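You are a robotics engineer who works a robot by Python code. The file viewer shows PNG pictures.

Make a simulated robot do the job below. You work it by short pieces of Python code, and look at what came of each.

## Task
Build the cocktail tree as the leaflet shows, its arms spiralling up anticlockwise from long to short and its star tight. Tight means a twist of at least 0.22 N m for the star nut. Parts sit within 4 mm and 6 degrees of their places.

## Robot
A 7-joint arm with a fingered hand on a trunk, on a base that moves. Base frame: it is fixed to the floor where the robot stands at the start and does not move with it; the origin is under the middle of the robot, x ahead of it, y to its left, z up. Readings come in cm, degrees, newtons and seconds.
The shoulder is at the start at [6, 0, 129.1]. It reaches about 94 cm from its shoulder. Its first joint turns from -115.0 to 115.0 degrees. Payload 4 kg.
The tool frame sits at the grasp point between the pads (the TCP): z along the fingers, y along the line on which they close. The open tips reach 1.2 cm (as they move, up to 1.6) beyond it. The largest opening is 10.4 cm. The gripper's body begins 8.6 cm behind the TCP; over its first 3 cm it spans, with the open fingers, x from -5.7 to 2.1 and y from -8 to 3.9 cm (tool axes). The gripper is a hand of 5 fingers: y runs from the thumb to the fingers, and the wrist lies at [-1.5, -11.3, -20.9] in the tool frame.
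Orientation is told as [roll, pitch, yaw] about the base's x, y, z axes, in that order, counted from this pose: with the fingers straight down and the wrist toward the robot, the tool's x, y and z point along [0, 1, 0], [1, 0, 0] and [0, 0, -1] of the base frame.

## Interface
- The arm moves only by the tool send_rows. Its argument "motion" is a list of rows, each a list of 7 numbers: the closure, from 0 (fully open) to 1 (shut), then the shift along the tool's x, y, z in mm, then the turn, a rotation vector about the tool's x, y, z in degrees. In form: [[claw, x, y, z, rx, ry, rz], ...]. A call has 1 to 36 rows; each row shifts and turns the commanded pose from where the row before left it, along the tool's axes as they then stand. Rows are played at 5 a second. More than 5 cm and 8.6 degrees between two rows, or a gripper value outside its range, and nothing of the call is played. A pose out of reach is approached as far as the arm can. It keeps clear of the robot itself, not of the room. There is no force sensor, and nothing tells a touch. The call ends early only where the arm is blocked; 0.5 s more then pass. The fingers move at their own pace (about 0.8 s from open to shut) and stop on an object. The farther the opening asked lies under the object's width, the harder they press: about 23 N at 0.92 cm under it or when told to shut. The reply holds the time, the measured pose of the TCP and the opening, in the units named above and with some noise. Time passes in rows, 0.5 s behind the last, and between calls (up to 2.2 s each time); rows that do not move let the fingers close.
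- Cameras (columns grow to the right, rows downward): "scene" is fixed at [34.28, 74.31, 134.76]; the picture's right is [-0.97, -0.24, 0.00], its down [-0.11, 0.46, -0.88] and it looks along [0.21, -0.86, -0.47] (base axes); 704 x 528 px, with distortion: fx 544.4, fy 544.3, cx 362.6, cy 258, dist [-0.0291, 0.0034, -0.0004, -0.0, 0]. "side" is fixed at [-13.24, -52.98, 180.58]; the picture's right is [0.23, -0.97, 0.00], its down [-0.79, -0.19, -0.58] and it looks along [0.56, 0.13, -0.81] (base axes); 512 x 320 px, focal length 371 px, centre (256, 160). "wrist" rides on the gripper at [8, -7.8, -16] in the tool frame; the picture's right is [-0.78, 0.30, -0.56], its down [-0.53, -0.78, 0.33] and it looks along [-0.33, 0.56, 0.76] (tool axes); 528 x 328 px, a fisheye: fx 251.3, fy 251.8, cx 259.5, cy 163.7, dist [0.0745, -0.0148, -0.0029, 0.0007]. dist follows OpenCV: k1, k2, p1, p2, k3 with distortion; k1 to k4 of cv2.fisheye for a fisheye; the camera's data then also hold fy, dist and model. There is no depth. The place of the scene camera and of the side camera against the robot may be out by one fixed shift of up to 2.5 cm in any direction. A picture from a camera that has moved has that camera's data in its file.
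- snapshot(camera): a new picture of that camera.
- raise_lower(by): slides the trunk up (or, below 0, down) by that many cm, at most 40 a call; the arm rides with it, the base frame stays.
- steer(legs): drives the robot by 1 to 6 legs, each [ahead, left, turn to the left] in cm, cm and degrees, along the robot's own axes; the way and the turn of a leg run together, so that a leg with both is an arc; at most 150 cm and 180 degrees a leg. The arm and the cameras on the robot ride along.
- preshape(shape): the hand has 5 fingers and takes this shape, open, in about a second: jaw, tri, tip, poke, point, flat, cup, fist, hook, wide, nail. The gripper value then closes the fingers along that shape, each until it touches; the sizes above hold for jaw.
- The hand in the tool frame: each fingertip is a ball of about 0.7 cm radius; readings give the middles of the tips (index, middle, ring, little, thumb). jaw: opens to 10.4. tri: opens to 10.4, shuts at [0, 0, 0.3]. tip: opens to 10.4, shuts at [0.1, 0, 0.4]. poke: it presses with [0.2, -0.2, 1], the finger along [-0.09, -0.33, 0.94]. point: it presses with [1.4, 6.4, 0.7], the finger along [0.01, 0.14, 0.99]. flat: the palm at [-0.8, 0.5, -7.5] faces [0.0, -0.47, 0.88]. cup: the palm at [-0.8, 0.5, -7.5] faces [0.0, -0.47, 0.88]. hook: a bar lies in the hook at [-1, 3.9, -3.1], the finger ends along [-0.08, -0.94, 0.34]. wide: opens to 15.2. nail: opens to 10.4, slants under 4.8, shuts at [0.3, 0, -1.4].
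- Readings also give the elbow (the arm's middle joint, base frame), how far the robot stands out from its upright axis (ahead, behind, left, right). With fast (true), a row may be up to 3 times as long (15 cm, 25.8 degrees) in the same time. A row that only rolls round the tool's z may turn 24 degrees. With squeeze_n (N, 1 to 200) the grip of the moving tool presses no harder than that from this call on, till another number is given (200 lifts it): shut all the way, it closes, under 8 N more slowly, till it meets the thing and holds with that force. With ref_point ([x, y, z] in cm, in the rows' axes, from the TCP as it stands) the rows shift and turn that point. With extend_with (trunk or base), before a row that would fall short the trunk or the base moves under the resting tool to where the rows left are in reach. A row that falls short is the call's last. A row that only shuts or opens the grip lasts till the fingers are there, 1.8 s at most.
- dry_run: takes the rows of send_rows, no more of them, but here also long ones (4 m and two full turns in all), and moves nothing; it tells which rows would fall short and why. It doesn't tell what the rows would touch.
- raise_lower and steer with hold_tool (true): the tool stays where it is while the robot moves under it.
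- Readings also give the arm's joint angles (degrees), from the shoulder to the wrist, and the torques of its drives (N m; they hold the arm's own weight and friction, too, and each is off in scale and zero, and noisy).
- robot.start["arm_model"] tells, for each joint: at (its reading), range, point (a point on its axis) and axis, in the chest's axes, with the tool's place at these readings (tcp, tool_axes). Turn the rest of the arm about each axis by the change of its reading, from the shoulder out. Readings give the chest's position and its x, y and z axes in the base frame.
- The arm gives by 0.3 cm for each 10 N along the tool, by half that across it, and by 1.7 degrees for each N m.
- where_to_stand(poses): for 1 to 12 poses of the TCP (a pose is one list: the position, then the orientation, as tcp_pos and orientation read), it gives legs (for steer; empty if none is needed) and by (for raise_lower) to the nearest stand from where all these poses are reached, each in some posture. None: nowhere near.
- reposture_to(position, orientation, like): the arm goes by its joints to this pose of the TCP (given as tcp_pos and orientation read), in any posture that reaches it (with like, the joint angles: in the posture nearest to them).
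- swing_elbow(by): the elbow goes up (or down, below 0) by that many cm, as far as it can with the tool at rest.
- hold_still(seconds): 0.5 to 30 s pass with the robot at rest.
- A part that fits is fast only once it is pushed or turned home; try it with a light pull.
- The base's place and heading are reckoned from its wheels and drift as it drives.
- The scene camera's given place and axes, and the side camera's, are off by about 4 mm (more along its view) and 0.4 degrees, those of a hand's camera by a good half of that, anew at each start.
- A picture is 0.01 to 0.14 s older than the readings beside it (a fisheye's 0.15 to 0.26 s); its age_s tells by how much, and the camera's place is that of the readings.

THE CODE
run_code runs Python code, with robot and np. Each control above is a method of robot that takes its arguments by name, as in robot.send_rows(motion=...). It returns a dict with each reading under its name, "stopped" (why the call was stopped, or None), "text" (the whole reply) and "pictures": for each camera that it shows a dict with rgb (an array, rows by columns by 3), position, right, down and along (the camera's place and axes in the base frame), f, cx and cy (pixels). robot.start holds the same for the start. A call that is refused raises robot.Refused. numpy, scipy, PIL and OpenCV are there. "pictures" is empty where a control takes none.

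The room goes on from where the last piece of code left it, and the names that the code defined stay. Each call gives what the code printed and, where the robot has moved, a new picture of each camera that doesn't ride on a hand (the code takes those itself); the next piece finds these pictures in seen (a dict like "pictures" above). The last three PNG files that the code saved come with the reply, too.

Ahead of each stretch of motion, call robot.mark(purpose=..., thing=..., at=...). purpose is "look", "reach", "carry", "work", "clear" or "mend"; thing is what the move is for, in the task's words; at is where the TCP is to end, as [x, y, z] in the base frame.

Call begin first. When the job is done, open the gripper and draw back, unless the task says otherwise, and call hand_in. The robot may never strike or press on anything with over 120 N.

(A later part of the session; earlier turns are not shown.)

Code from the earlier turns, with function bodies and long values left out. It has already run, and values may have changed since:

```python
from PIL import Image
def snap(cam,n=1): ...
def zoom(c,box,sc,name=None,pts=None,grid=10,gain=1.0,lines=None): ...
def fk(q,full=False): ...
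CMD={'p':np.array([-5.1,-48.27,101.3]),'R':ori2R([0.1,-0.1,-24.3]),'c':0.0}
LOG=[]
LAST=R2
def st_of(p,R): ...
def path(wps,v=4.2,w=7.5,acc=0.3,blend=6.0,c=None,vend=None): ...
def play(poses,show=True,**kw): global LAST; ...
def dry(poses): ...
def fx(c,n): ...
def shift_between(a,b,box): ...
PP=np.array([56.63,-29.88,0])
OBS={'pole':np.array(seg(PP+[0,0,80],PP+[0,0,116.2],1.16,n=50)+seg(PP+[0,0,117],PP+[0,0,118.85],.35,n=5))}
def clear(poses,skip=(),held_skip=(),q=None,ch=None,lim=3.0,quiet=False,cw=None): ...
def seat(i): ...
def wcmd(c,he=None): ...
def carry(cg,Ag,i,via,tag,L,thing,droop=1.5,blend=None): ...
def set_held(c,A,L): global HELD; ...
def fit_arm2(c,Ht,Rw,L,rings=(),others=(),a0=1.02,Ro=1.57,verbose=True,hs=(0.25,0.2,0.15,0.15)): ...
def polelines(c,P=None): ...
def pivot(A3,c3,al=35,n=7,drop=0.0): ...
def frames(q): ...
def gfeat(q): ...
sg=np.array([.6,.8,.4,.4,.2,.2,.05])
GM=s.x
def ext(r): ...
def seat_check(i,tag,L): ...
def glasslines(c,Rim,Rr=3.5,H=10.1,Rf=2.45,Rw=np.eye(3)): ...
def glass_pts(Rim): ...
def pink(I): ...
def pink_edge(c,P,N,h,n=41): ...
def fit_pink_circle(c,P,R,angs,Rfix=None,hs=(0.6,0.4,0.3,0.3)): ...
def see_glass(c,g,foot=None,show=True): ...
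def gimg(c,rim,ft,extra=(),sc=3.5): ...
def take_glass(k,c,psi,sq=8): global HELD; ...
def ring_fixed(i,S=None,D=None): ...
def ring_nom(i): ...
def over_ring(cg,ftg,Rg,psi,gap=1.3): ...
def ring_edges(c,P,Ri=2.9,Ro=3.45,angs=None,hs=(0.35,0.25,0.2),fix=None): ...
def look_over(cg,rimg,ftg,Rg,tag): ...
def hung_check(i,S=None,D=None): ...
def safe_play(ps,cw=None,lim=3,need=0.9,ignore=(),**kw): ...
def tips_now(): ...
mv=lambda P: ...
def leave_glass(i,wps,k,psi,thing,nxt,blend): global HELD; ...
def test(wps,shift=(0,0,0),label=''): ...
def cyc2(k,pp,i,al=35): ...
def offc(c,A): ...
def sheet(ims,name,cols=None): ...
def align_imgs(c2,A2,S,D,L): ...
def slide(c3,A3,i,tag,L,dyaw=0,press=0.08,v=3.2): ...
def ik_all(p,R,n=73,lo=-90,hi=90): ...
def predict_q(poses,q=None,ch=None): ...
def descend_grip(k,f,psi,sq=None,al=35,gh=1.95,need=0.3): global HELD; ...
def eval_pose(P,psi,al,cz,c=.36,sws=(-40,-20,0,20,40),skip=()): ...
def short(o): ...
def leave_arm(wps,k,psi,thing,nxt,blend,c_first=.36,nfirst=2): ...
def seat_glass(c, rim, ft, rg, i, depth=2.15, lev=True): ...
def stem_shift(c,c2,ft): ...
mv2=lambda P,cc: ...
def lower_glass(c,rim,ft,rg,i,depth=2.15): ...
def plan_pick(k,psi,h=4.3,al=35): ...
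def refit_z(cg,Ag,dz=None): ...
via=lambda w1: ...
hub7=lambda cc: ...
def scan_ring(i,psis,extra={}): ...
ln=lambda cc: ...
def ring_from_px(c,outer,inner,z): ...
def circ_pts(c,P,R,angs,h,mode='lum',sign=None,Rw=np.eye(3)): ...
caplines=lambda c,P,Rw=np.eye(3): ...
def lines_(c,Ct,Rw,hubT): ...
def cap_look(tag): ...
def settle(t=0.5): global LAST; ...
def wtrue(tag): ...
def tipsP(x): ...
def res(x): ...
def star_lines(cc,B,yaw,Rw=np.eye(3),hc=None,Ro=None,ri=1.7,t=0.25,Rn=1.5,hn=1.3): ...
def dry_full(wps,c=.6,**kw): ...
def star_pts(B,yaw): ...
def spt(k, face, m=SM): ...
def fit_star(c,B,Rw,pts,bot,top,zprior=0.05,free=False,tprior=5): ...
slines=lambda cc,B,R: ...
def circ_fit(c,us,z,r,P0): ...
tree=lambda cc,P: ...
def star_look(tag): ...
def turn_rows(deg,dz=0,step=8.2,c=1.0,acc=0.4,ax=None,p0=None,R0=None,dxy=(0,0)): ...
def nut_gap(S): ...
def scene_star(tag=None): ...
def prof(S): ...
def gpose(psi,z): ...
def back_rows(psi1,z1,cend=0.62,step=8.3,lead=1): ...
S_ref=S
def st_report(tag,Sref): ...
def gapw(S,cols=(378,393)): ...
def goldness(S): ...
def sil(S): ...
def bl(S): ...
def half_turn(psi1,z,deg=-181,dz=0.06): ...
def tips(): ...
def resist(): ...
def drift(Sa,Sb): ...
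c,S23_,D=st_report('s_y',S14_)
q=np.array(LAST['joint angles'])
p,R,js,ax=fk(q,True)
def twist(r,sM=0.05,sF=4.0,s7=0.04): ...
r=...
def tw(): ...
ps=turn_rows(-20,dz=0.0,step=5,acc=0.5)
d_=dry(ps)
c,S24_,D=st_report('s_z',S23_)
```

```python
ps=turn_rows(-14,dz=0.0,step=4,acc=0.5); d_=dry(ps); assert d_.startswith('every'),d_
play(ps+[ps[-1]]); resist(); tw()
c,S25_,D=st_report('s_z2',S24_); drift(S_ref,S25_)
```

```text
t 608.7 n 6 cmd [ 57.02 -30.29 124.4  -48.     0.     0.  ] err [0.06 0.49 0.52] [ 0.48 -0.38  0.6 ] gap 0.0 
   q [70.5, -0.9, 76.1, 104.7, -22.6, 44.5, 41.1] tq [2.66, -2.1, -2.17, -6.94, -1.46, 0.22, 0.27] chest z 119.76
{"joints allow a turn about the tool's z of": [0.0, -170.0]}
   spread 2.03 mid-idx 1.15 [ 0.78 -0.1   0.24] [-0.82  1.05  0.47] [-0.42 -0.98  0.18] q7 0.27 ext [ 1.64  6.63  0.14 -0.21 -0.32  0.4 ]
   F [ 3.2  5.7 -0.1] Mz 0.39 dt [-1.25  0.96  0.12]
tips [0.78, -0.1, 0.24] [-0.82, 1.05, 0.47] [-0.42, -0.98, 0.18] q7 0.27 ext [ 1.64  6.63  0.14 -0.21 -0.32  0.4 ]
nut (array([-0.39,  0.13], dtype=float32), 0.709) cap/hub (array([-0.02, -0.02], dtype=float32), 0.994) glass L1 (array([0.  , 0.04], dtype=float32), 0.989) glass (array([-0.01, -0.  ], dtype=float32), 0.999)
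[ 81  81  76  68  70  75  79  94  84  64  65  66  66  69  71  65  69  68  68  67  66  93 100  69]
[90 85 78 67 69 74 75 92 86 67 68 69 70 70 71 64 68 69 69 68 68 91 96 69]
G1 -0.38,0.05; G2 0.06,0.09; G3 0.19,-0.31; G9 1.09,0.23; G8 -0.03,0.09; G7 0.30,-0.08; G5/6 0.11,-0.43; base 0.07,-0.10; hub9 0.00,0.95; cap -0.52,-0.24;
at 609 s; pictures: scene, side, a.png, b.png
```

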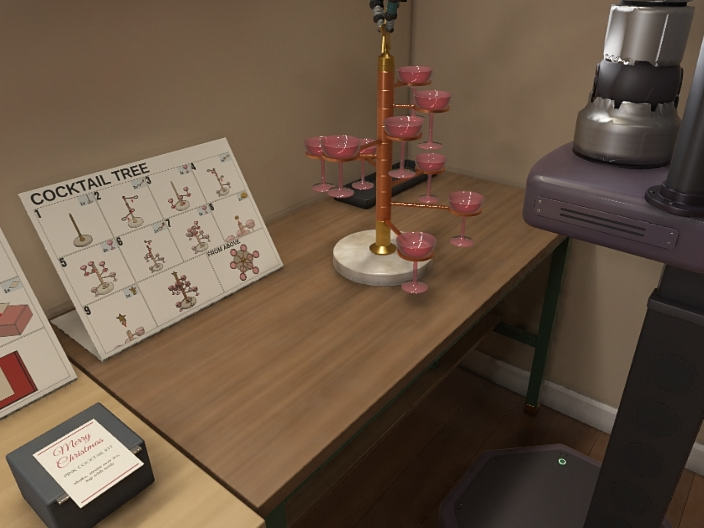

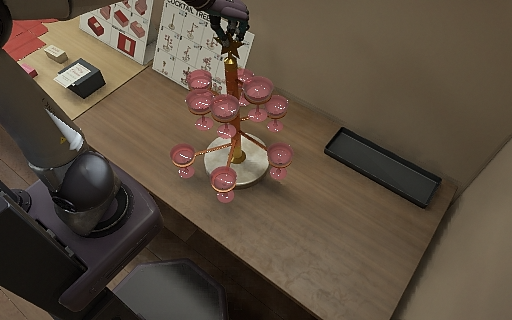

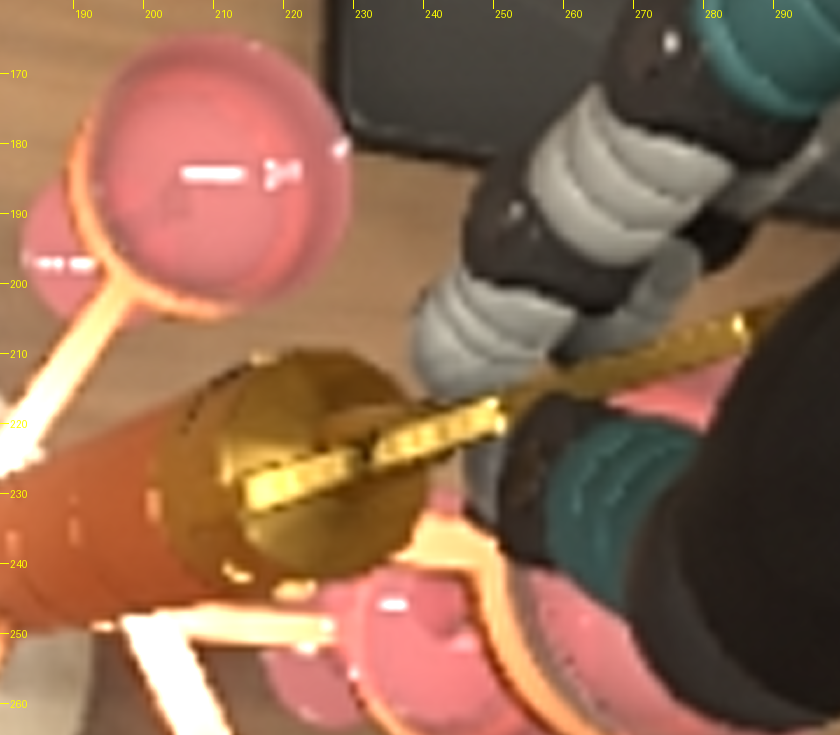

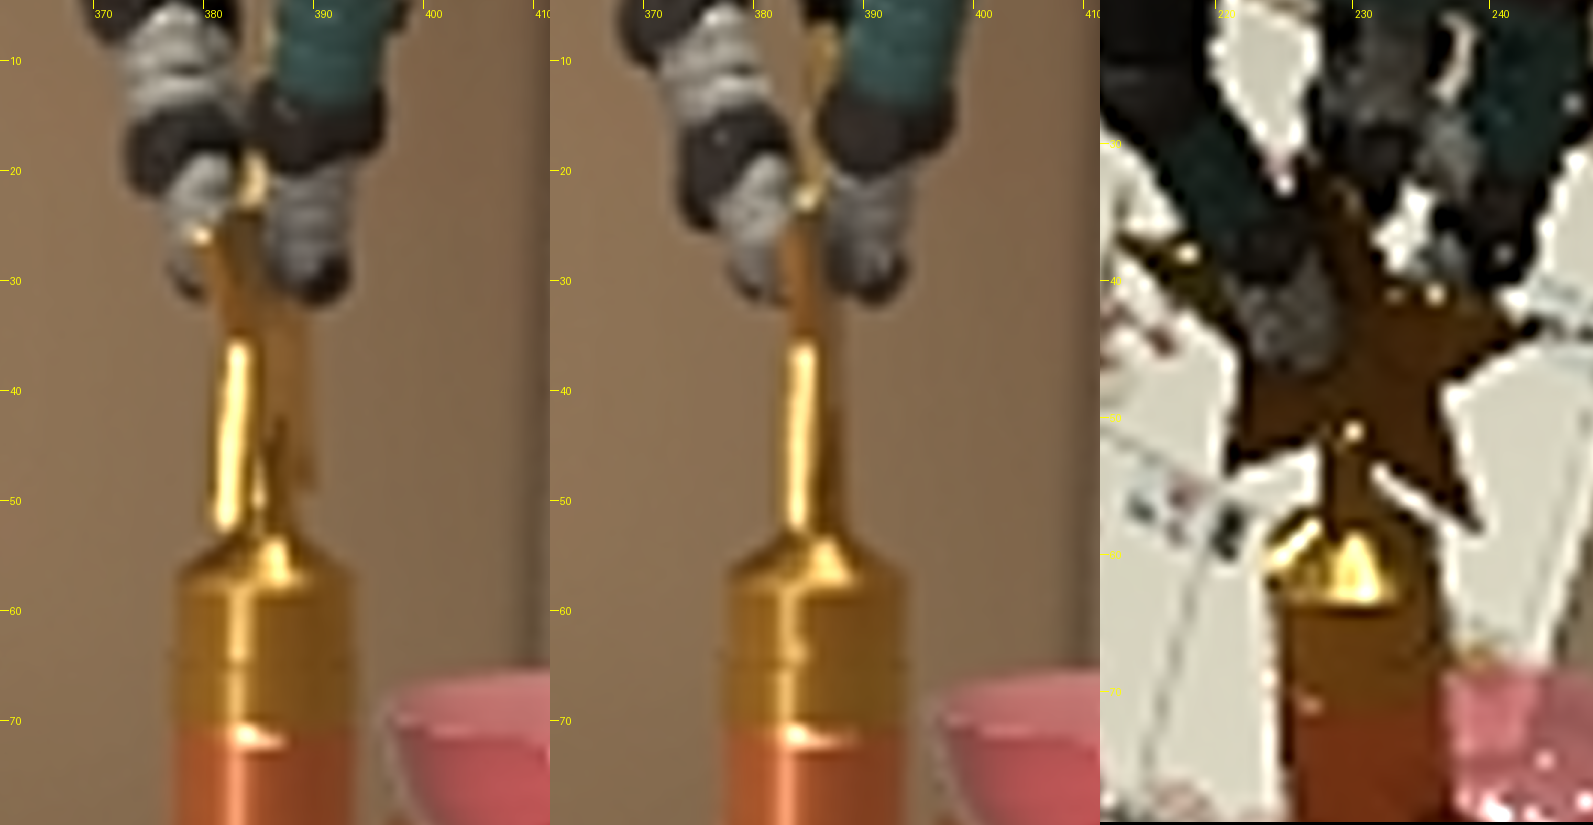

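```python
ms=[]
for k in range(3):
    settle(0.5); ms.append(tw()[5])
print(np.mean(ms))
c,S26_,D=st_report('s_z3',S25_); drift(S_ref,S26_)
```

```text
t 609.2 err [0.06 0.49 0.52] [ 0.48 -0.38  0.6 ] gap 0.0
   F [2.5 5.4 1.1] Mz 0.27 dt [-1.09  0.85  0.04]
t 609.7 err [0.06 0.49 0.52] [ 0.48 -0.38  0.6 ] gap 0.0
   F [2.5 5.6 0.9] Mz 0.41 dt [-1.08  0.87  0.15]
t 610.2 err [0.06 0.49 0.52] [ 0.48 -0.38  0.6 ] gap 0.0
   F [2.1 6.  2.3] Mz 0.41 dt [-1.23  0.88  0.15]
0.36532663509880536
tips [0.78, -0.18, 0.16] [-0.82, 1.05, 0.47] [-0.42, -0.98, 0.18] q7 0.3 ext [ 0.53  6.66  3.11 -0.01 -0.23  0.48]
nut (array([-0., -0.], dtype=float32), 1.0) cap/hub (array([ 0.02, -0.  ], dtype=float32), 0.996) glass L1 (array([0.02, 0.04], dtype=float32), 0.993) glass (array([-0.01,  0.  ], dtype=float32), 1.0)
[90 85 78 67 69 74 75 92 86 67 68 69 70 70 71 64 68 69 69 68 68 91 96 69]
[90 85 78 67 69 74 75 92 86 67 68 69 70 71 72 65 69 70 70 69 67 93 99 70]
G1 -0.39,0.06; G2 0.09,0.09; G3 0.18,-0.31; G9 1.13,0.22; G8 -0.02,0.08; G7 0.30,-0.05; G5/6 0.12,-0.46; base 0.06,-0.10; hub9 -0.02,0.92; cap -0.49,-0.18;
at 610 s; pictures: scene, side, a.png, b.png
```

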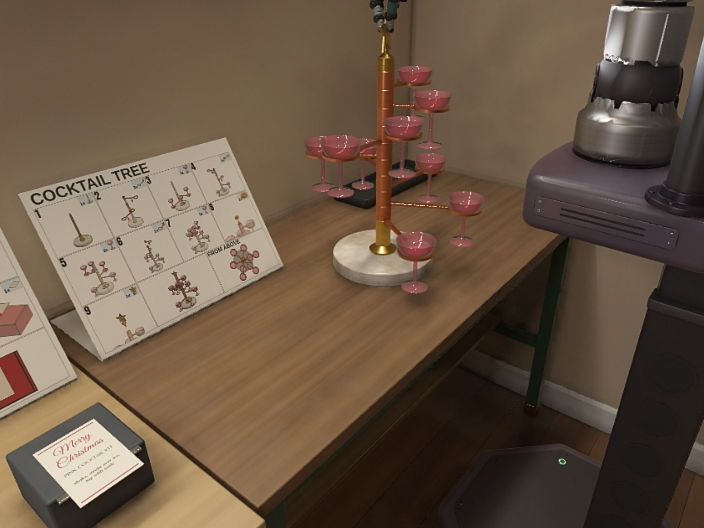

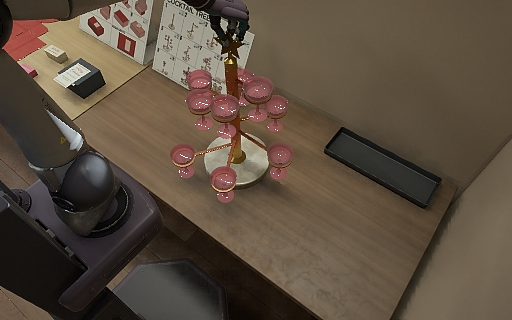

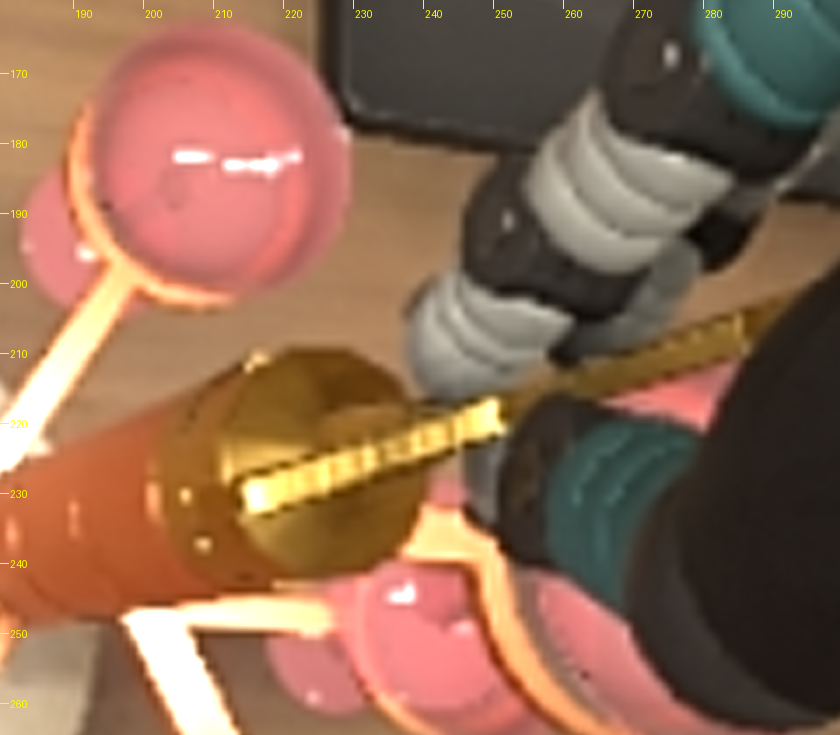

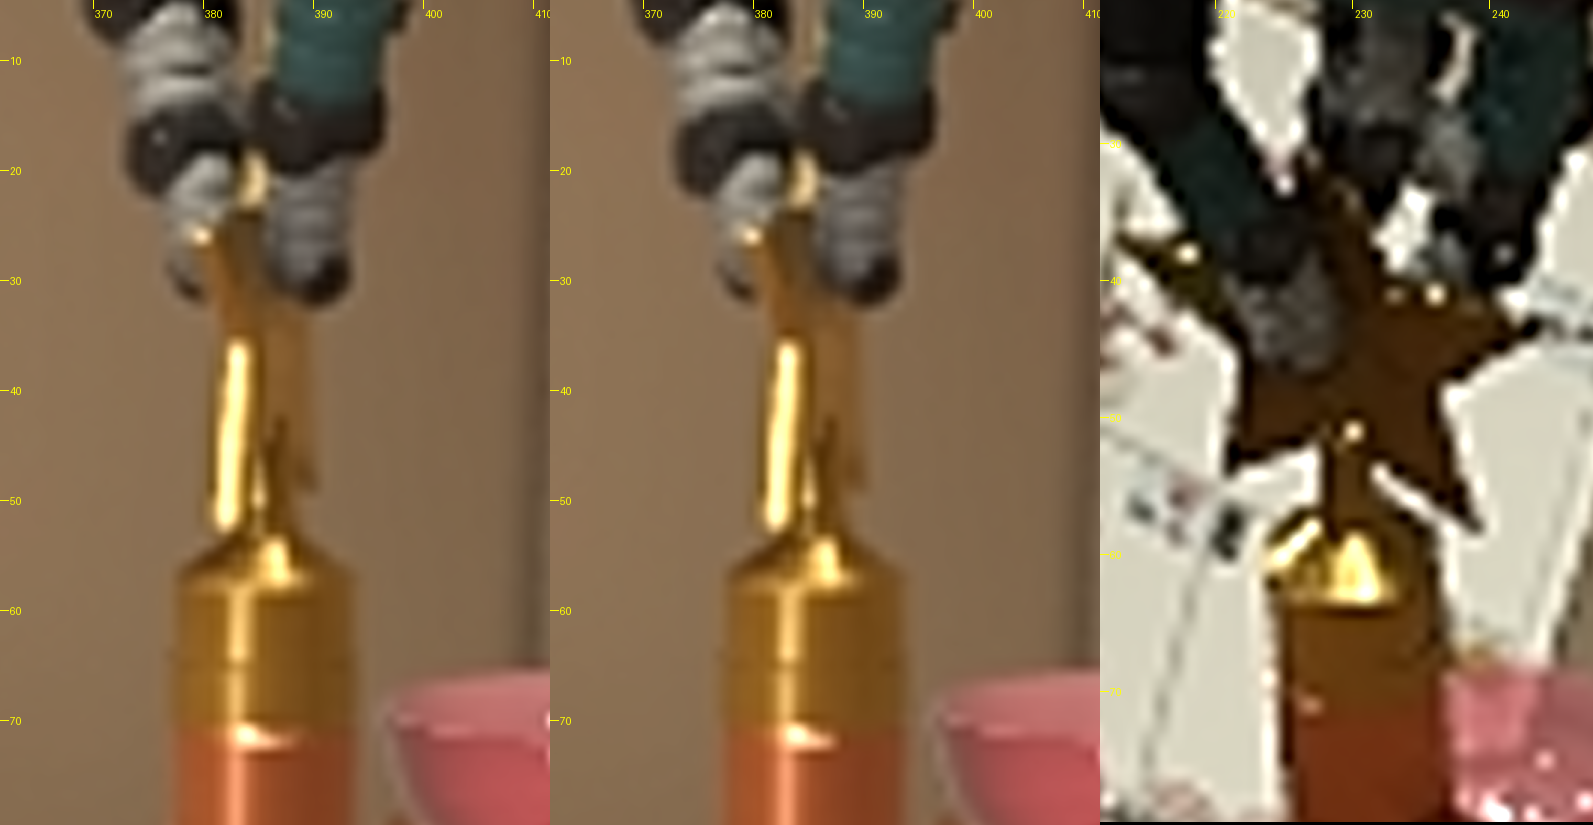

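```python
Sx=fx(snap('scene',24),'s'); Dx=fx(snap('side',24),'d')
for i in (6,7,8):
    ring_fixed(i,Sx,Dx)
sheet(hung_check(8,Sx,Dx)+hung_check(8,S_ref,Dx)[:1],'a.png')
```

```text
ring 7 nominal [ 51.64 -22.51 107.02] scene (array([ 51.64, -22.51, 107.02]), 3.1, 9, 0) side (array([ 51.61, -22.38, 107.02]), np.float64(3.3270643183040374), np.float64(0.023697051518718232), np.int64(22)) 
  tri [ 51.61 -22.38 107.04] [array([0.1, 0.1]), array([ 0. , -0.1])] r 9.02 yaw err -0.27
ring 8 nominal [ 47.75 -30.52 110.42] scene (array([ 47.75, -30.52, 110.42]), 3.1, 9, 0) side (array([ 47.75, -30.52, 110.42]), 3.1, 9, 0) 
  tri [ 47.75 -30.52 110.42] [array([ 0., -0.]), array([0., 0.])] r 8.90 yaw err 0.00
ring 9 nominal [ 52.74 -37.89 113.82] scene (array([ 52.74, -37.89, 113.82]), 3.1, 9, 0) side (array([ 52.74, -37.89, 113.82]), 3.1, 9, 0) 
  tri [ 52.74 -37.89 113.82] [array([ 0., -0.]), array([0., 0.])] r 8.90 yaw err 0.00
at 610 s; pictures: a.png
```

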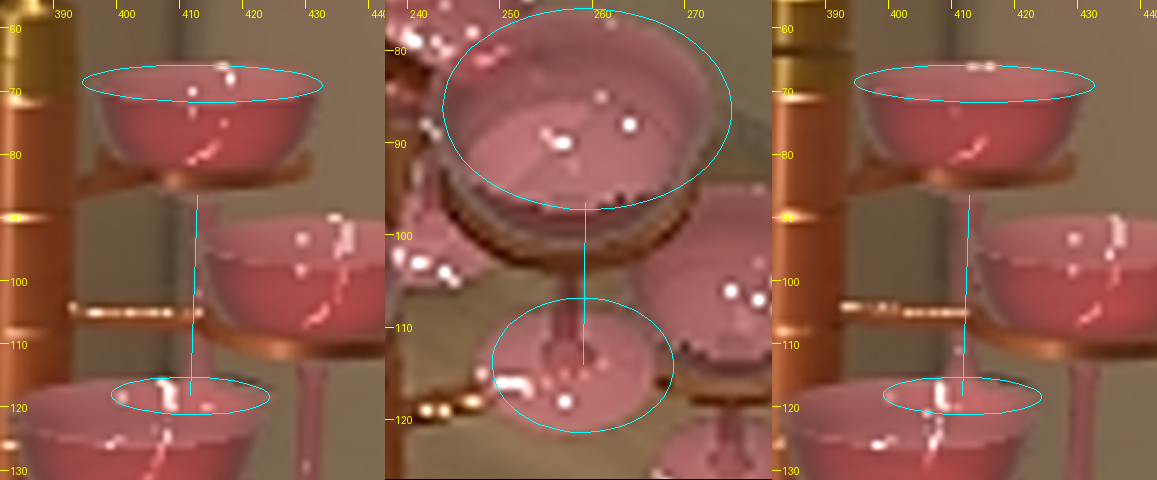

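```python
ps=turn_rows(-9,dz=0.0,step=3.2,acc=0.5,dxy=(0.03,0.05)); d_=dry(ps); assert d_.startswith('every'),d_
robot.mark(purpose='work',thing='star nut',at=[float(x) for x in ps[-1][0]])
play(ps+[ps[-1]]); resist(); m1=tw()[5]
settle(0.5); m2=tw()[5]
c,S27_,D=st_report('s_z4',S26_); drift(S_ref,S27_)
```

```text
t 611.7 n 6 cmd [ 57.02 -30.27 124.4  -57.     0.     0.  ] err [0.15 0.29 0.56] [-0.03 -0.5   0.7 ] gap 0.05 
   q [64.9, 4.1, 77.2, 103.6, -36.9, 51.9, 60.6] tq [0.28, -3.06, -1.38, -5.5, -0.92, 1.05, 0.39] chest z 119.6
{"joints allow a turn about the tool's z of": [100.0, 0.0]}
   spread 2.12 mid-idx 1.49 [ 0.68 -0.4   0.01] [-0.75  1.09  0.46] [-0.61 -1.03  0.24] q7 0.39 ext [ 2.09  4.08  2.59 -0.24 -0.3   0.55]
   F [3.5 3.3 2.4] Mz 0.53 dt [-0.5   1.55  0.24]
t 612.2 err [0.15 0.29 0.56] [-0.03 -0.5   0.7 ] gap 0.05
   F [3.9 3.1 1.8] Mz 0.44 dt [-0.47  1.52  0.16]
tips [0.61, -0.39, 0.15] [-0.75, 1.09, 0.46] [-0.61, -1.03, 0.24] q7 0.31 ext [ 3.1   3.72  1.71 -0.25 -0.22  0.42]
nut (array([-0.29, -0.06], dtype=float32), 0.907) cap/hub (array([-0.  ,  0.02], dtype=float32), 0.998) glass L1 (array([0.03, 0.  ], dtype=float32), 0.999) glass (array([-0.02,  0.02], dtype=float32), 0.998)
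[90 85 78 67 69 74 75 92 86 67 68 69 70 71 72 65 69 70 70 69 67 93 99 70]
[ 79  81  79  70  72  74  78  95  86  63  63  64  64  65  65  63  67  68  68  67  66  93 100  69]
G1 -0.39,0.09; G2 0.12,0.12; G3 0.22,-0.33; G9 1.13,0.20; G8 -0.00,0.12; G7 0.27,-0.05; G5/6 0.10,-0.50; base 0.07,-0.12; hub9 -0.02,0.98; cap -0.50,-0.21;
at 612 s; pictures: scene, side, a.png, b.png
```

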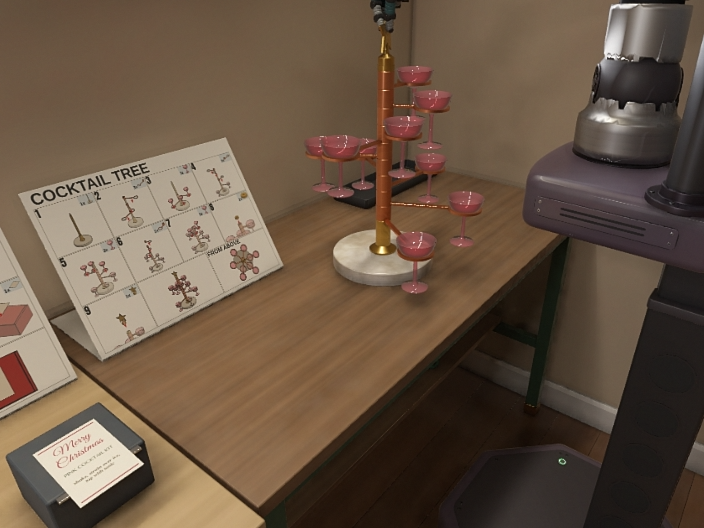

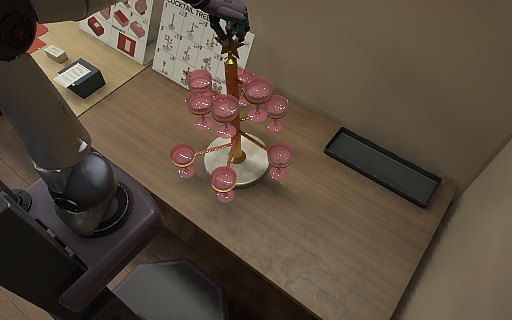

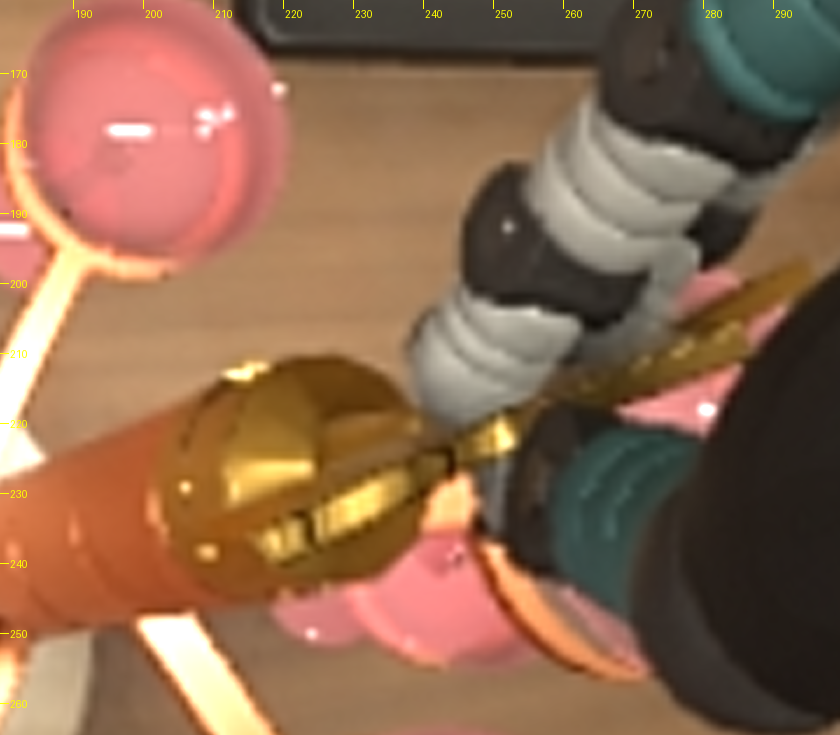

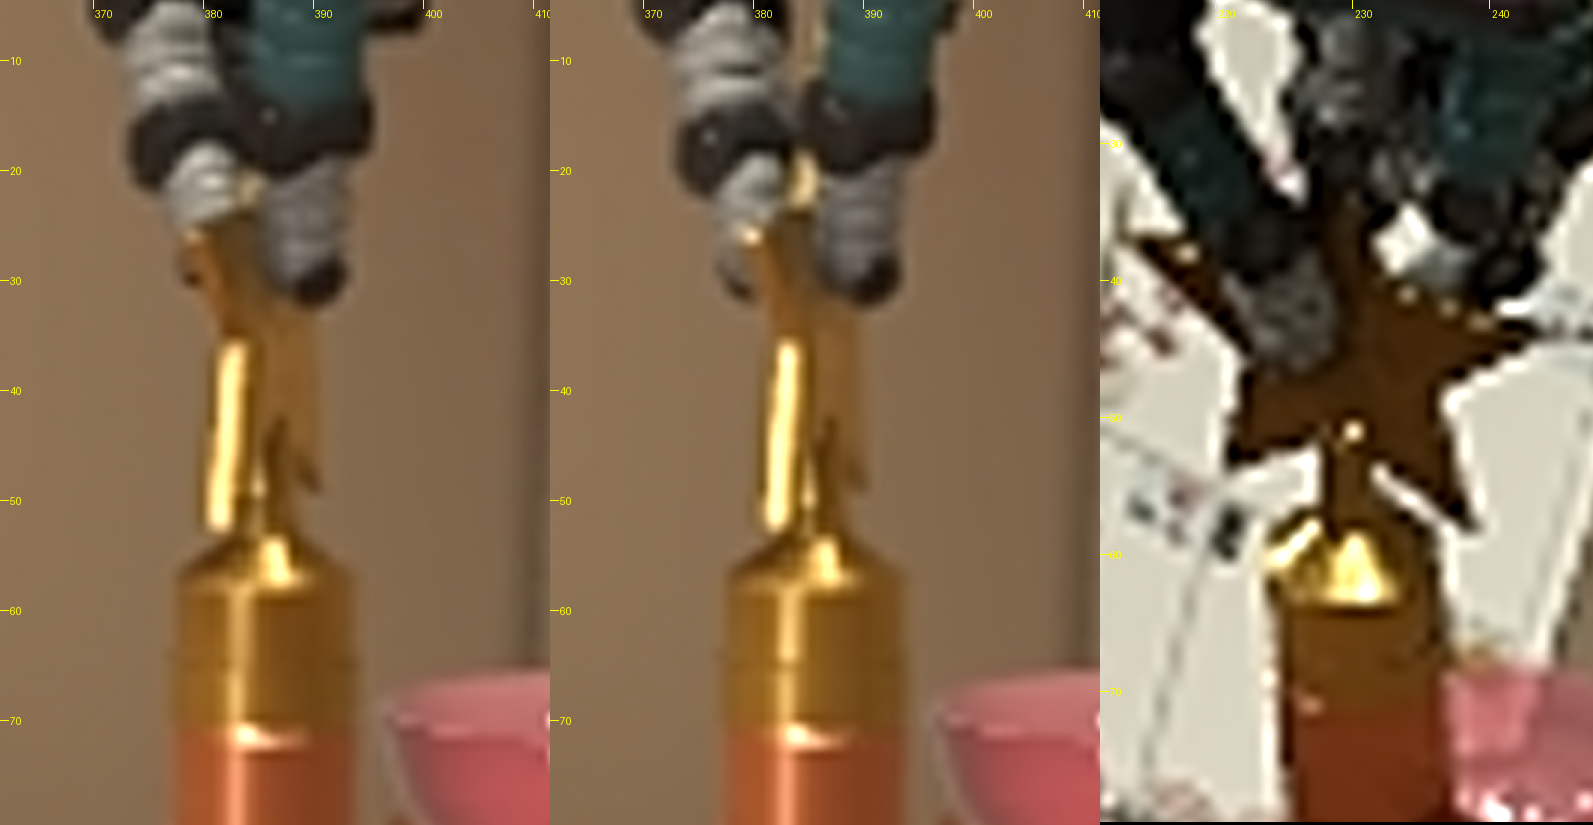

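```python
Sx=fx(snap('scene',24),'s'); Dx=fx(snap('side',24),'d')
ims=[hung_check(i,Sx,Dx) for i in range(9)]
def grid(rows,name):
    W_=max(sum(i.width for i in r) for r in rows); H_=sum(max(i.height for i in r) for r in rows); o=Image.new('RGB',(W_,H_)); y=0
    for r in rows:
        x=0
        for i in r: o.paste(i,(x,y)); x+=i.width
        y+=max(i.height for i in r)
    o.save(name)
grid([[ims[i][0] for i in range(5)],[ims[i][1] for i in range(5)]],'a.png')
grid([[ims[i][0] for i in range(5,9)],[ims[i][1] for i in range(5,9)]],'b.png')
sheet([zoom(Sx,(295,0,495,305),4,gain=1.3),zoom(Dx,(160,25,305,215),6.4,gain=1.2)],'c.png')
```

```text
at 612 s; pictures: a.png, b.png, c.png
```

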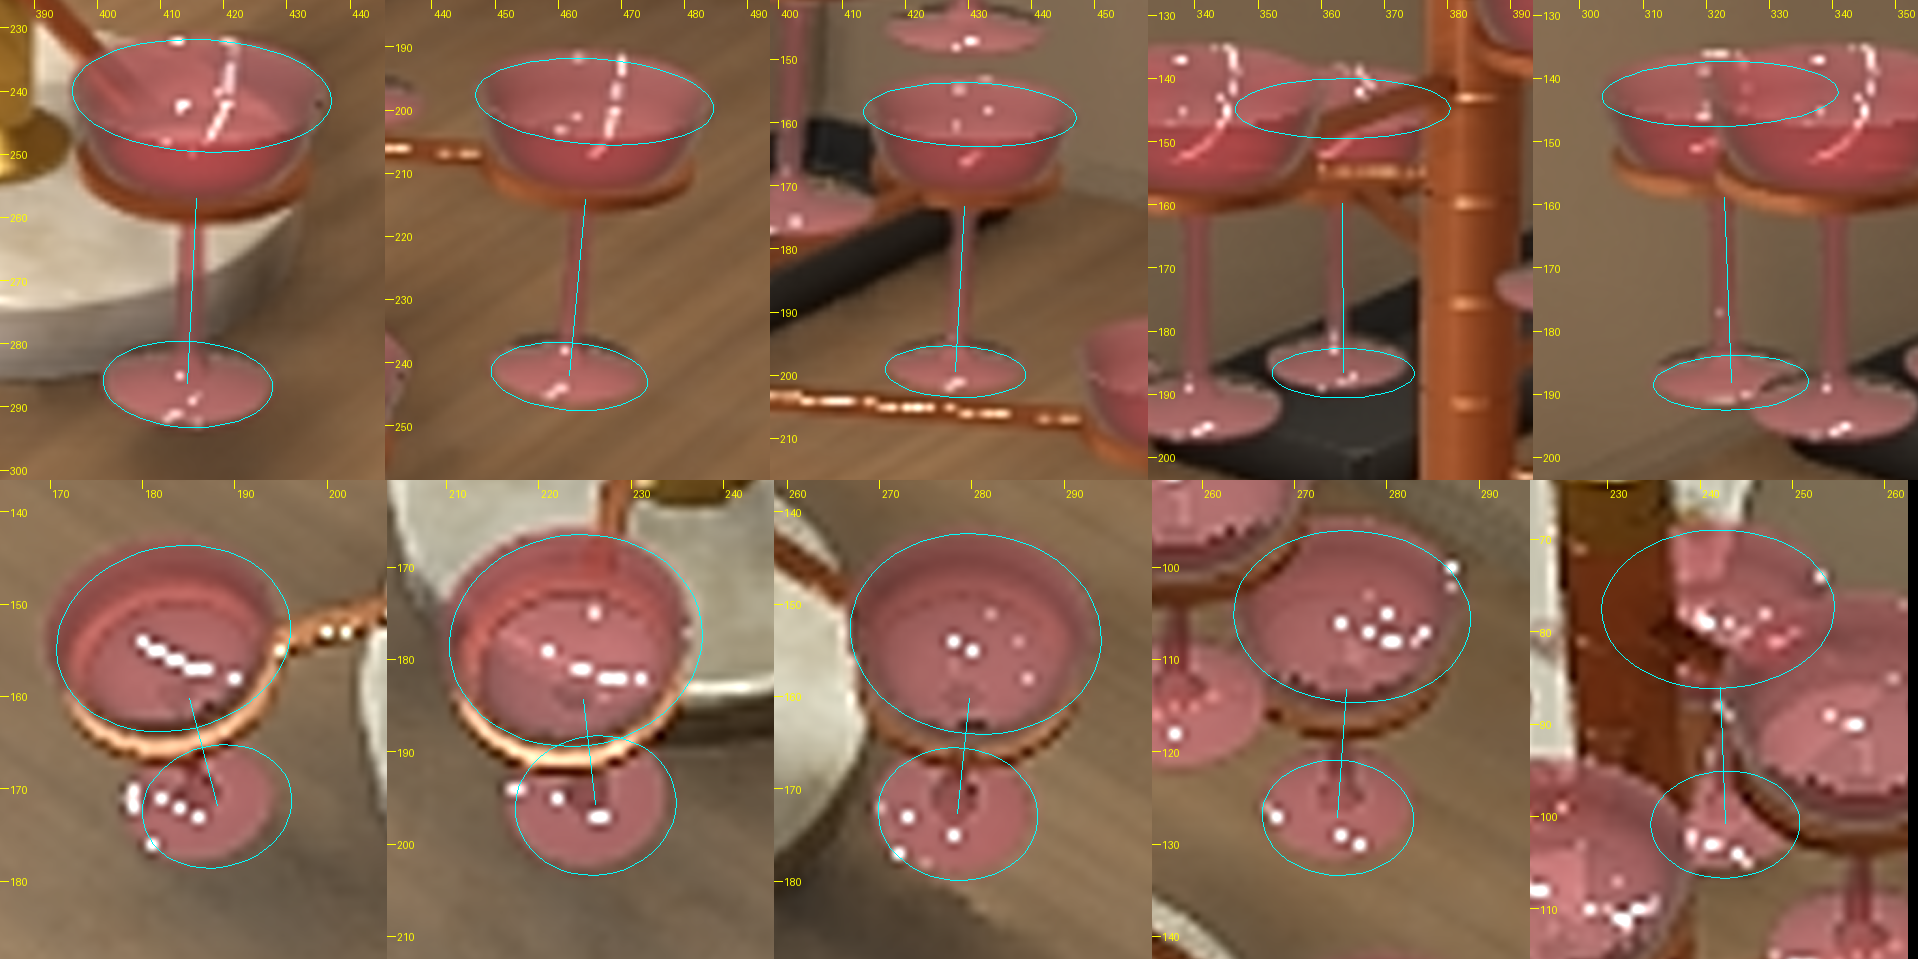

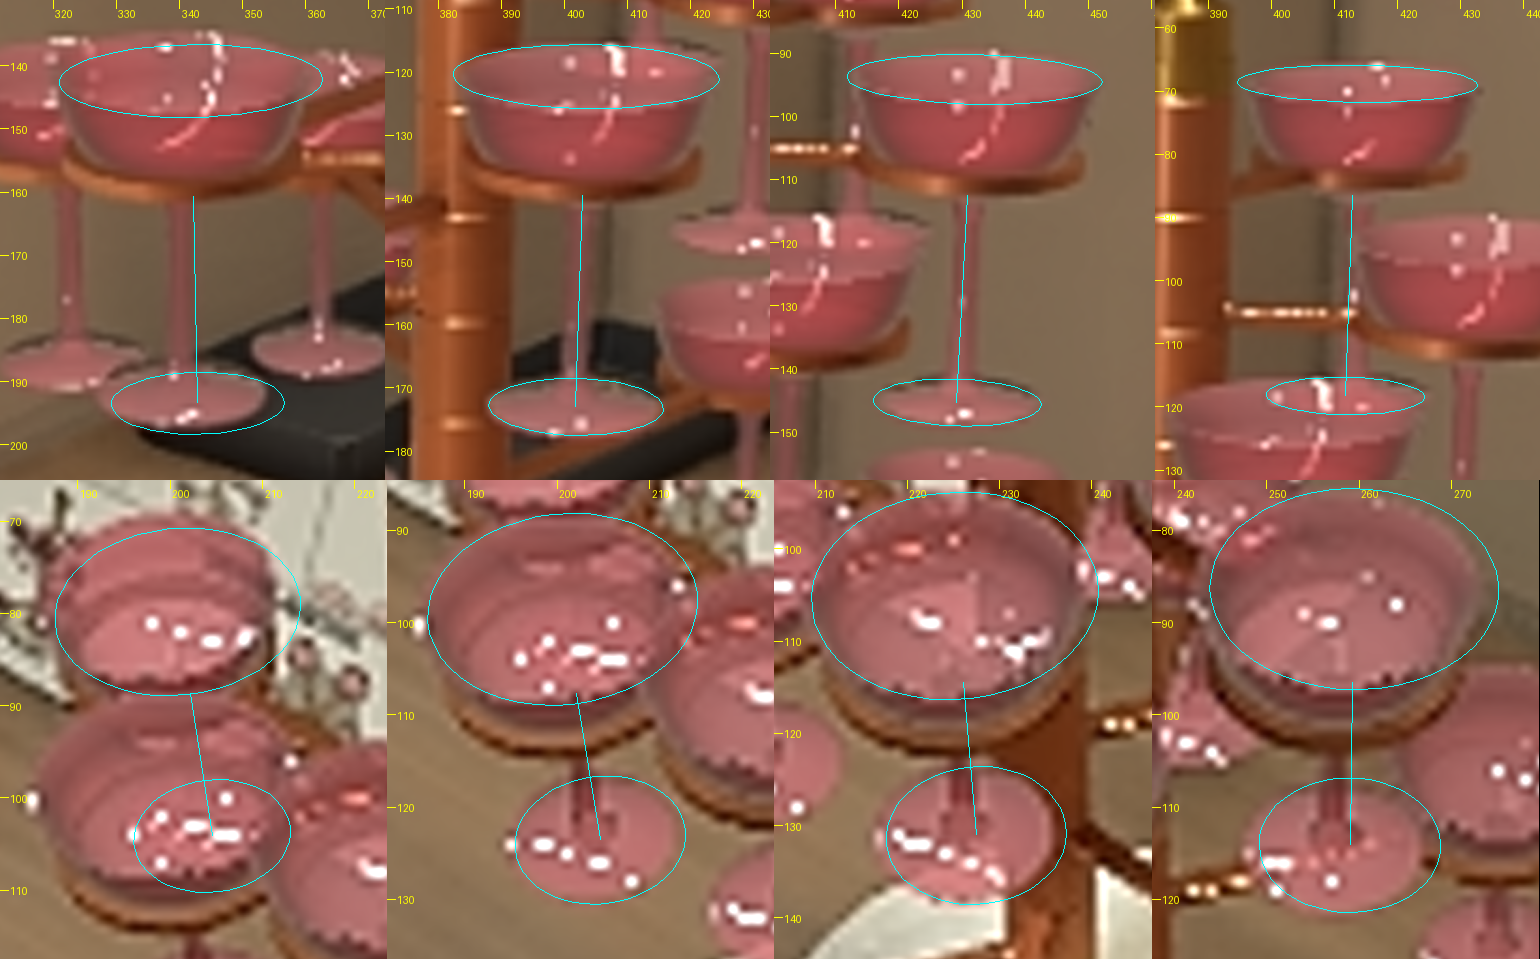

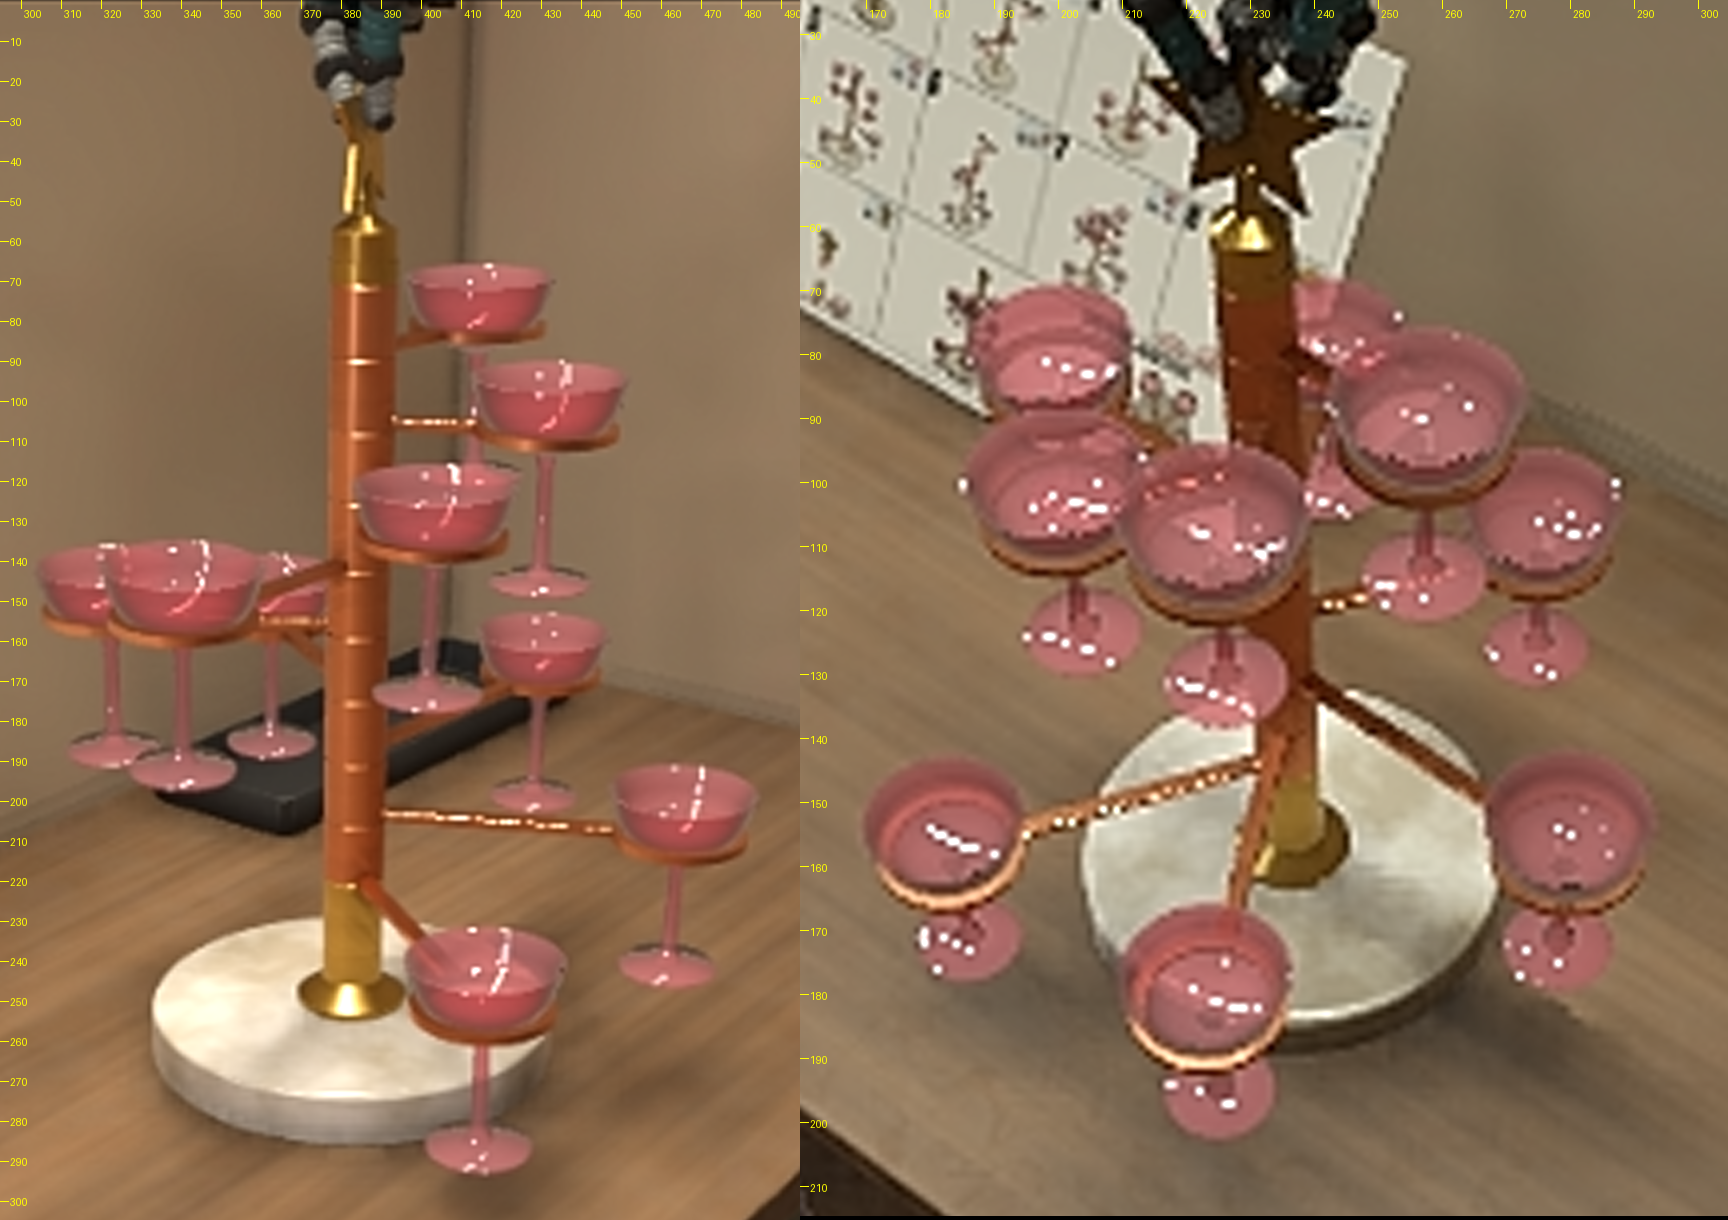

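```python
print(list(OBS))
HELD=None
p0=CMD['p'].copy(); R0=CMD['R'].copy()
ps=[(p0,R0,0.0)]*3+path([(p0+[0,0,9],-57,0,0),(np.array([39,-20,136.]),-35,0,0)],v=3.6,c=0.0,blend=5)
print(len(ps),dry(ps)); clear(ps,lim=8,skip=('star',))
for p,R,c_ in ps: print(st_of(p,R))
```

```text
['pole', 'L1', 'base', 'leaflet', 'box', 'L2', 'L3', 'G1', 'G2', 'G3', 'M1', 'M2', 'M3', 'G4', 'G5', 'G6', 'S1', 'S3', 'S2', 'G7', 'G8', 'G9', 'cap']
14 would fall short: row 11, 12, 13, 14 (row 11: joint 3 at its end (1 is at the shoulder); short by 0.3 cm and 0.0 degrees; the last pose is in reach with the trunk moved by 20.0 cm; with extend_with the robot looks for a place from which the rows are in reach)
clearance: {'pole': (6.41, 'thumb', 0), 'cap': (6.46, 'thumb', 0), 'S2': (7.33, 'thumb', 0), 'G9': (7.72, 'middle', 2)} of 14
  q end [ 86.  50. 157. 111. -57. 105.  68.] min margin -10.0 min|q6| 54.0 max step 17.0 unreach 0
[ 57.02 -30.27 124.4  -57.     0.     0.  ]
[ 57.02 -30.27 124.4  -57.     0.     0.  ]
[ 57.02 -30.27 124.4  -57.     0.     0.  ]
[ 57.02 -30.27 125.15 -57.     0.     0.  ]
[ 57.02 -30.27 126.95 -57.     0.     0.  ]
[ 56.92 -30.21 129.82 -56.87   0.     0.  ]
[ 55.44 -29.37 132.84 -55.07   0.     0.  ]
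[ 52.58 -27.74 134.04 -51.58   0.     0.  ]
[ 49.52 -26.   134.48 -47.85   0.     0.  ]
[ 46.46 -24.25 134.92 -44.11   0.     0.  ]
[ 43.4  -22.51 135.36 -40.38   0.     0.  ]
[ 41.02 -21.15 135.71 -37.46   0.     0.  ]
[ 39.55 -20.31 135.92 -35.67   0.     0.  ]
[ 39. -20. 136. -35.   0.   0.]
at 612 s; pictures: scene, side
```

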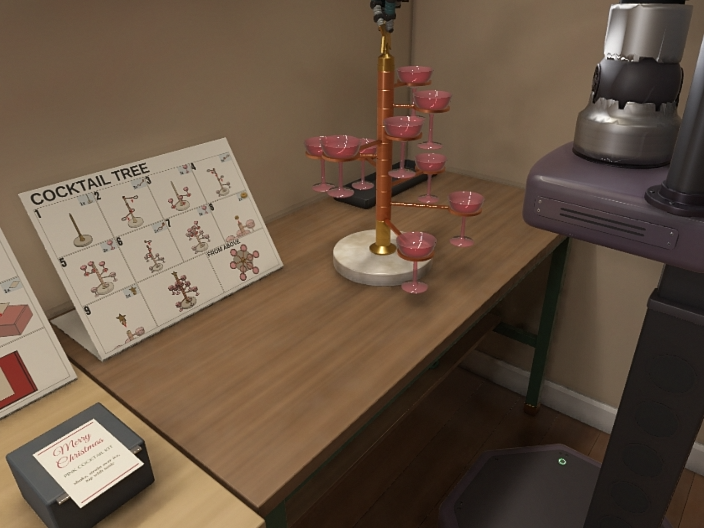

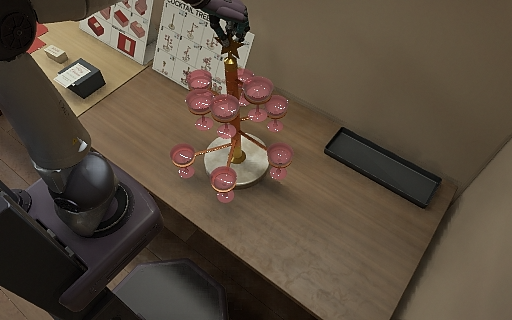

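```python
OBS['star']=star_pts(np.r_[PP[:2]+[0.1,-0.05],117.95],82.0)
opts={}
for nm,(P,psi) in dict(a=((58,-8,137),-57),b=((55,-8,137),-57),c=((55,-6,136),-40),d=((60,-8,138),-45),e=((52,-6,137),-60)).items():
    ps=[(p0,R0,0.0)]*3+path([(p0+[0,0,9],-57,0,0),(np.array(P,float),psi,0,0)],v=3.6,c=0.0,blend=5); opts[nm]=ps
    print(nm,len(ps),dry(ps)); clear(ps[3:],lim=8)
```

```text
a 15 every row is in reach
clearance: {'star': (1.65, 'ring', 0), 'pole': (6.92, 'thumb', 0), 'cap': (7.06, 'thumb', 0), 'S2': (7.95, 'thumb', 0)} of 12
  q end [ 66. -15.  95.  81. -18.  81.  64.] min margin 2.0 min|q6| 54.0 max step 11.0 unreach 0
b 15 every row is in reach
clearance: {'star': (1.65, 'ring', 0), 'pole': (6.92, 'thumb', 0), 'cap': (7.06, 'thumb', 0), 'S2': (7.95, 'thumb', 0)} of 12
  q end [ 47. -15.  78.  86. -19.  81.  65.] min margin 0.0 min|q6| 54.0 max step 12.0 unreach 0
c 15 every row is in reach
clearance: {'star': (1.66, 'ring', 0), 'pole': (6.95, 'thumb', 0), 'cap': (7.1, 'thumb', 0), 'S2': (7.99, 'thumb', 0)} of 12
  q end [ 82.   7. 135.  91. -40.  81.  70.] min margin 11.0 min|q6| 54.0 max step 15.0 unreach 0
d 15 every row is in reach
clearance: {'star': (1.65, 'ring', 0), 'pole': (6.92, 'thumb', 0), 'cap': (7.07, 'thumb', 0), 'S2': (7.96, 'thumb', 0)} of 12
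  q end [ 69. -14.  96.  80. -15.  75.  52.] min margin 4.0 min|q6| 54.0 max step 12.0 unreach 0
e 16 every row is in reach
clearance: {'star': (1.64, 'ring', 0), 'pole': (6.9, 'thumb', 0), 'cap': (7.04, 'thumb', 0), 'S2': (7.93, 'thumb', 0)} of 13
  q end [ 34. -15.  70.  88. -21.  86.  72.] min margin 1.0 min|q6| 54.0 max step 11.0 unreach 0
at 612 s; pictures: scene, side
```

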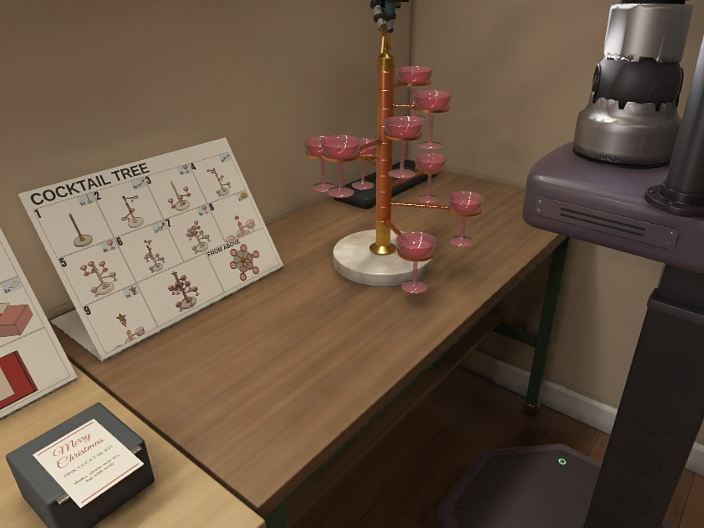

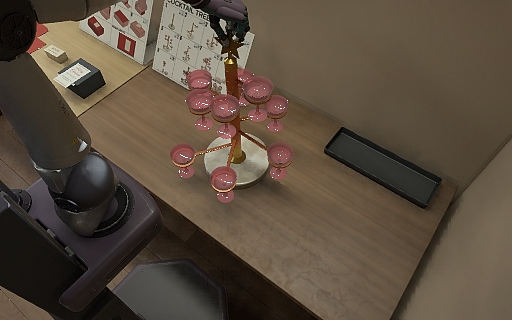

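```python
ps=[(p0,R0,0.0)]*4+path([(p0+[0,0,9],-57,0,0),(np.array([58,-9,135.]),-60,0,0)],v=3.6,c=0.0,blend=5)
d_=dry(ps); assert d_.startswith('every'),d_
robot.mark(purpose='clear',thing='star nut',at=[58.0,-9.0,135.0])
play(ps)
Sf=fx(snap('scene',24),'s'); Df=fx(snap('side',24),'d'); drift(S27_,Sf)
print('star',shift_between(bl(S27_),bl(Sf),(372,35,398,60)))
sheet([zoom(Sf,(362,0,412,80),11,gain=1.4),zoom(S27_,(362,0,412,80),11,gain=1.4),zoom(Df,(205,15,255,80),13.5,gain=1.3)],'a.png')
sheet([zoom(Sf,(295,0,495,305),4,gain=1.3),zoom(Df,(160,15,305,215),6.1,gain=1.2)],'b.png')
```

```text
t 621.4 n 15 cmd [ 58.  -9. 135. -60.   0.   0.] err [-0.14 -0.02  0.49] [ 0.31  0.06 -0.3 ] gap 9.56 
   q [70.4, -10.4, 103.7, 83.3, -24.5, 81.6, 71.7] tq [-2.32, 6.99, -1.2, -6.98, -0.97, -0.27, 0.09] chest z 119.61
{"joints allow a turn about the tool's z of": [30.0, -180.0]}
G1 0.09,-0.09; G2 -0.02,-0.12; G3 0.28,-0.07; G9 -0.13,-0.19; G8 0.03,0.06; G7 0.01,0.02; G5/6 0.02,-0.00; base 0.06,-0.03; hub9 0.02,0.16; cap 0.03,-0.03; 
star (array([ 0.17, -0.17], dtype=float32), 0.942)
at 624 s; pictures: scene, side, a.png, b.png
```

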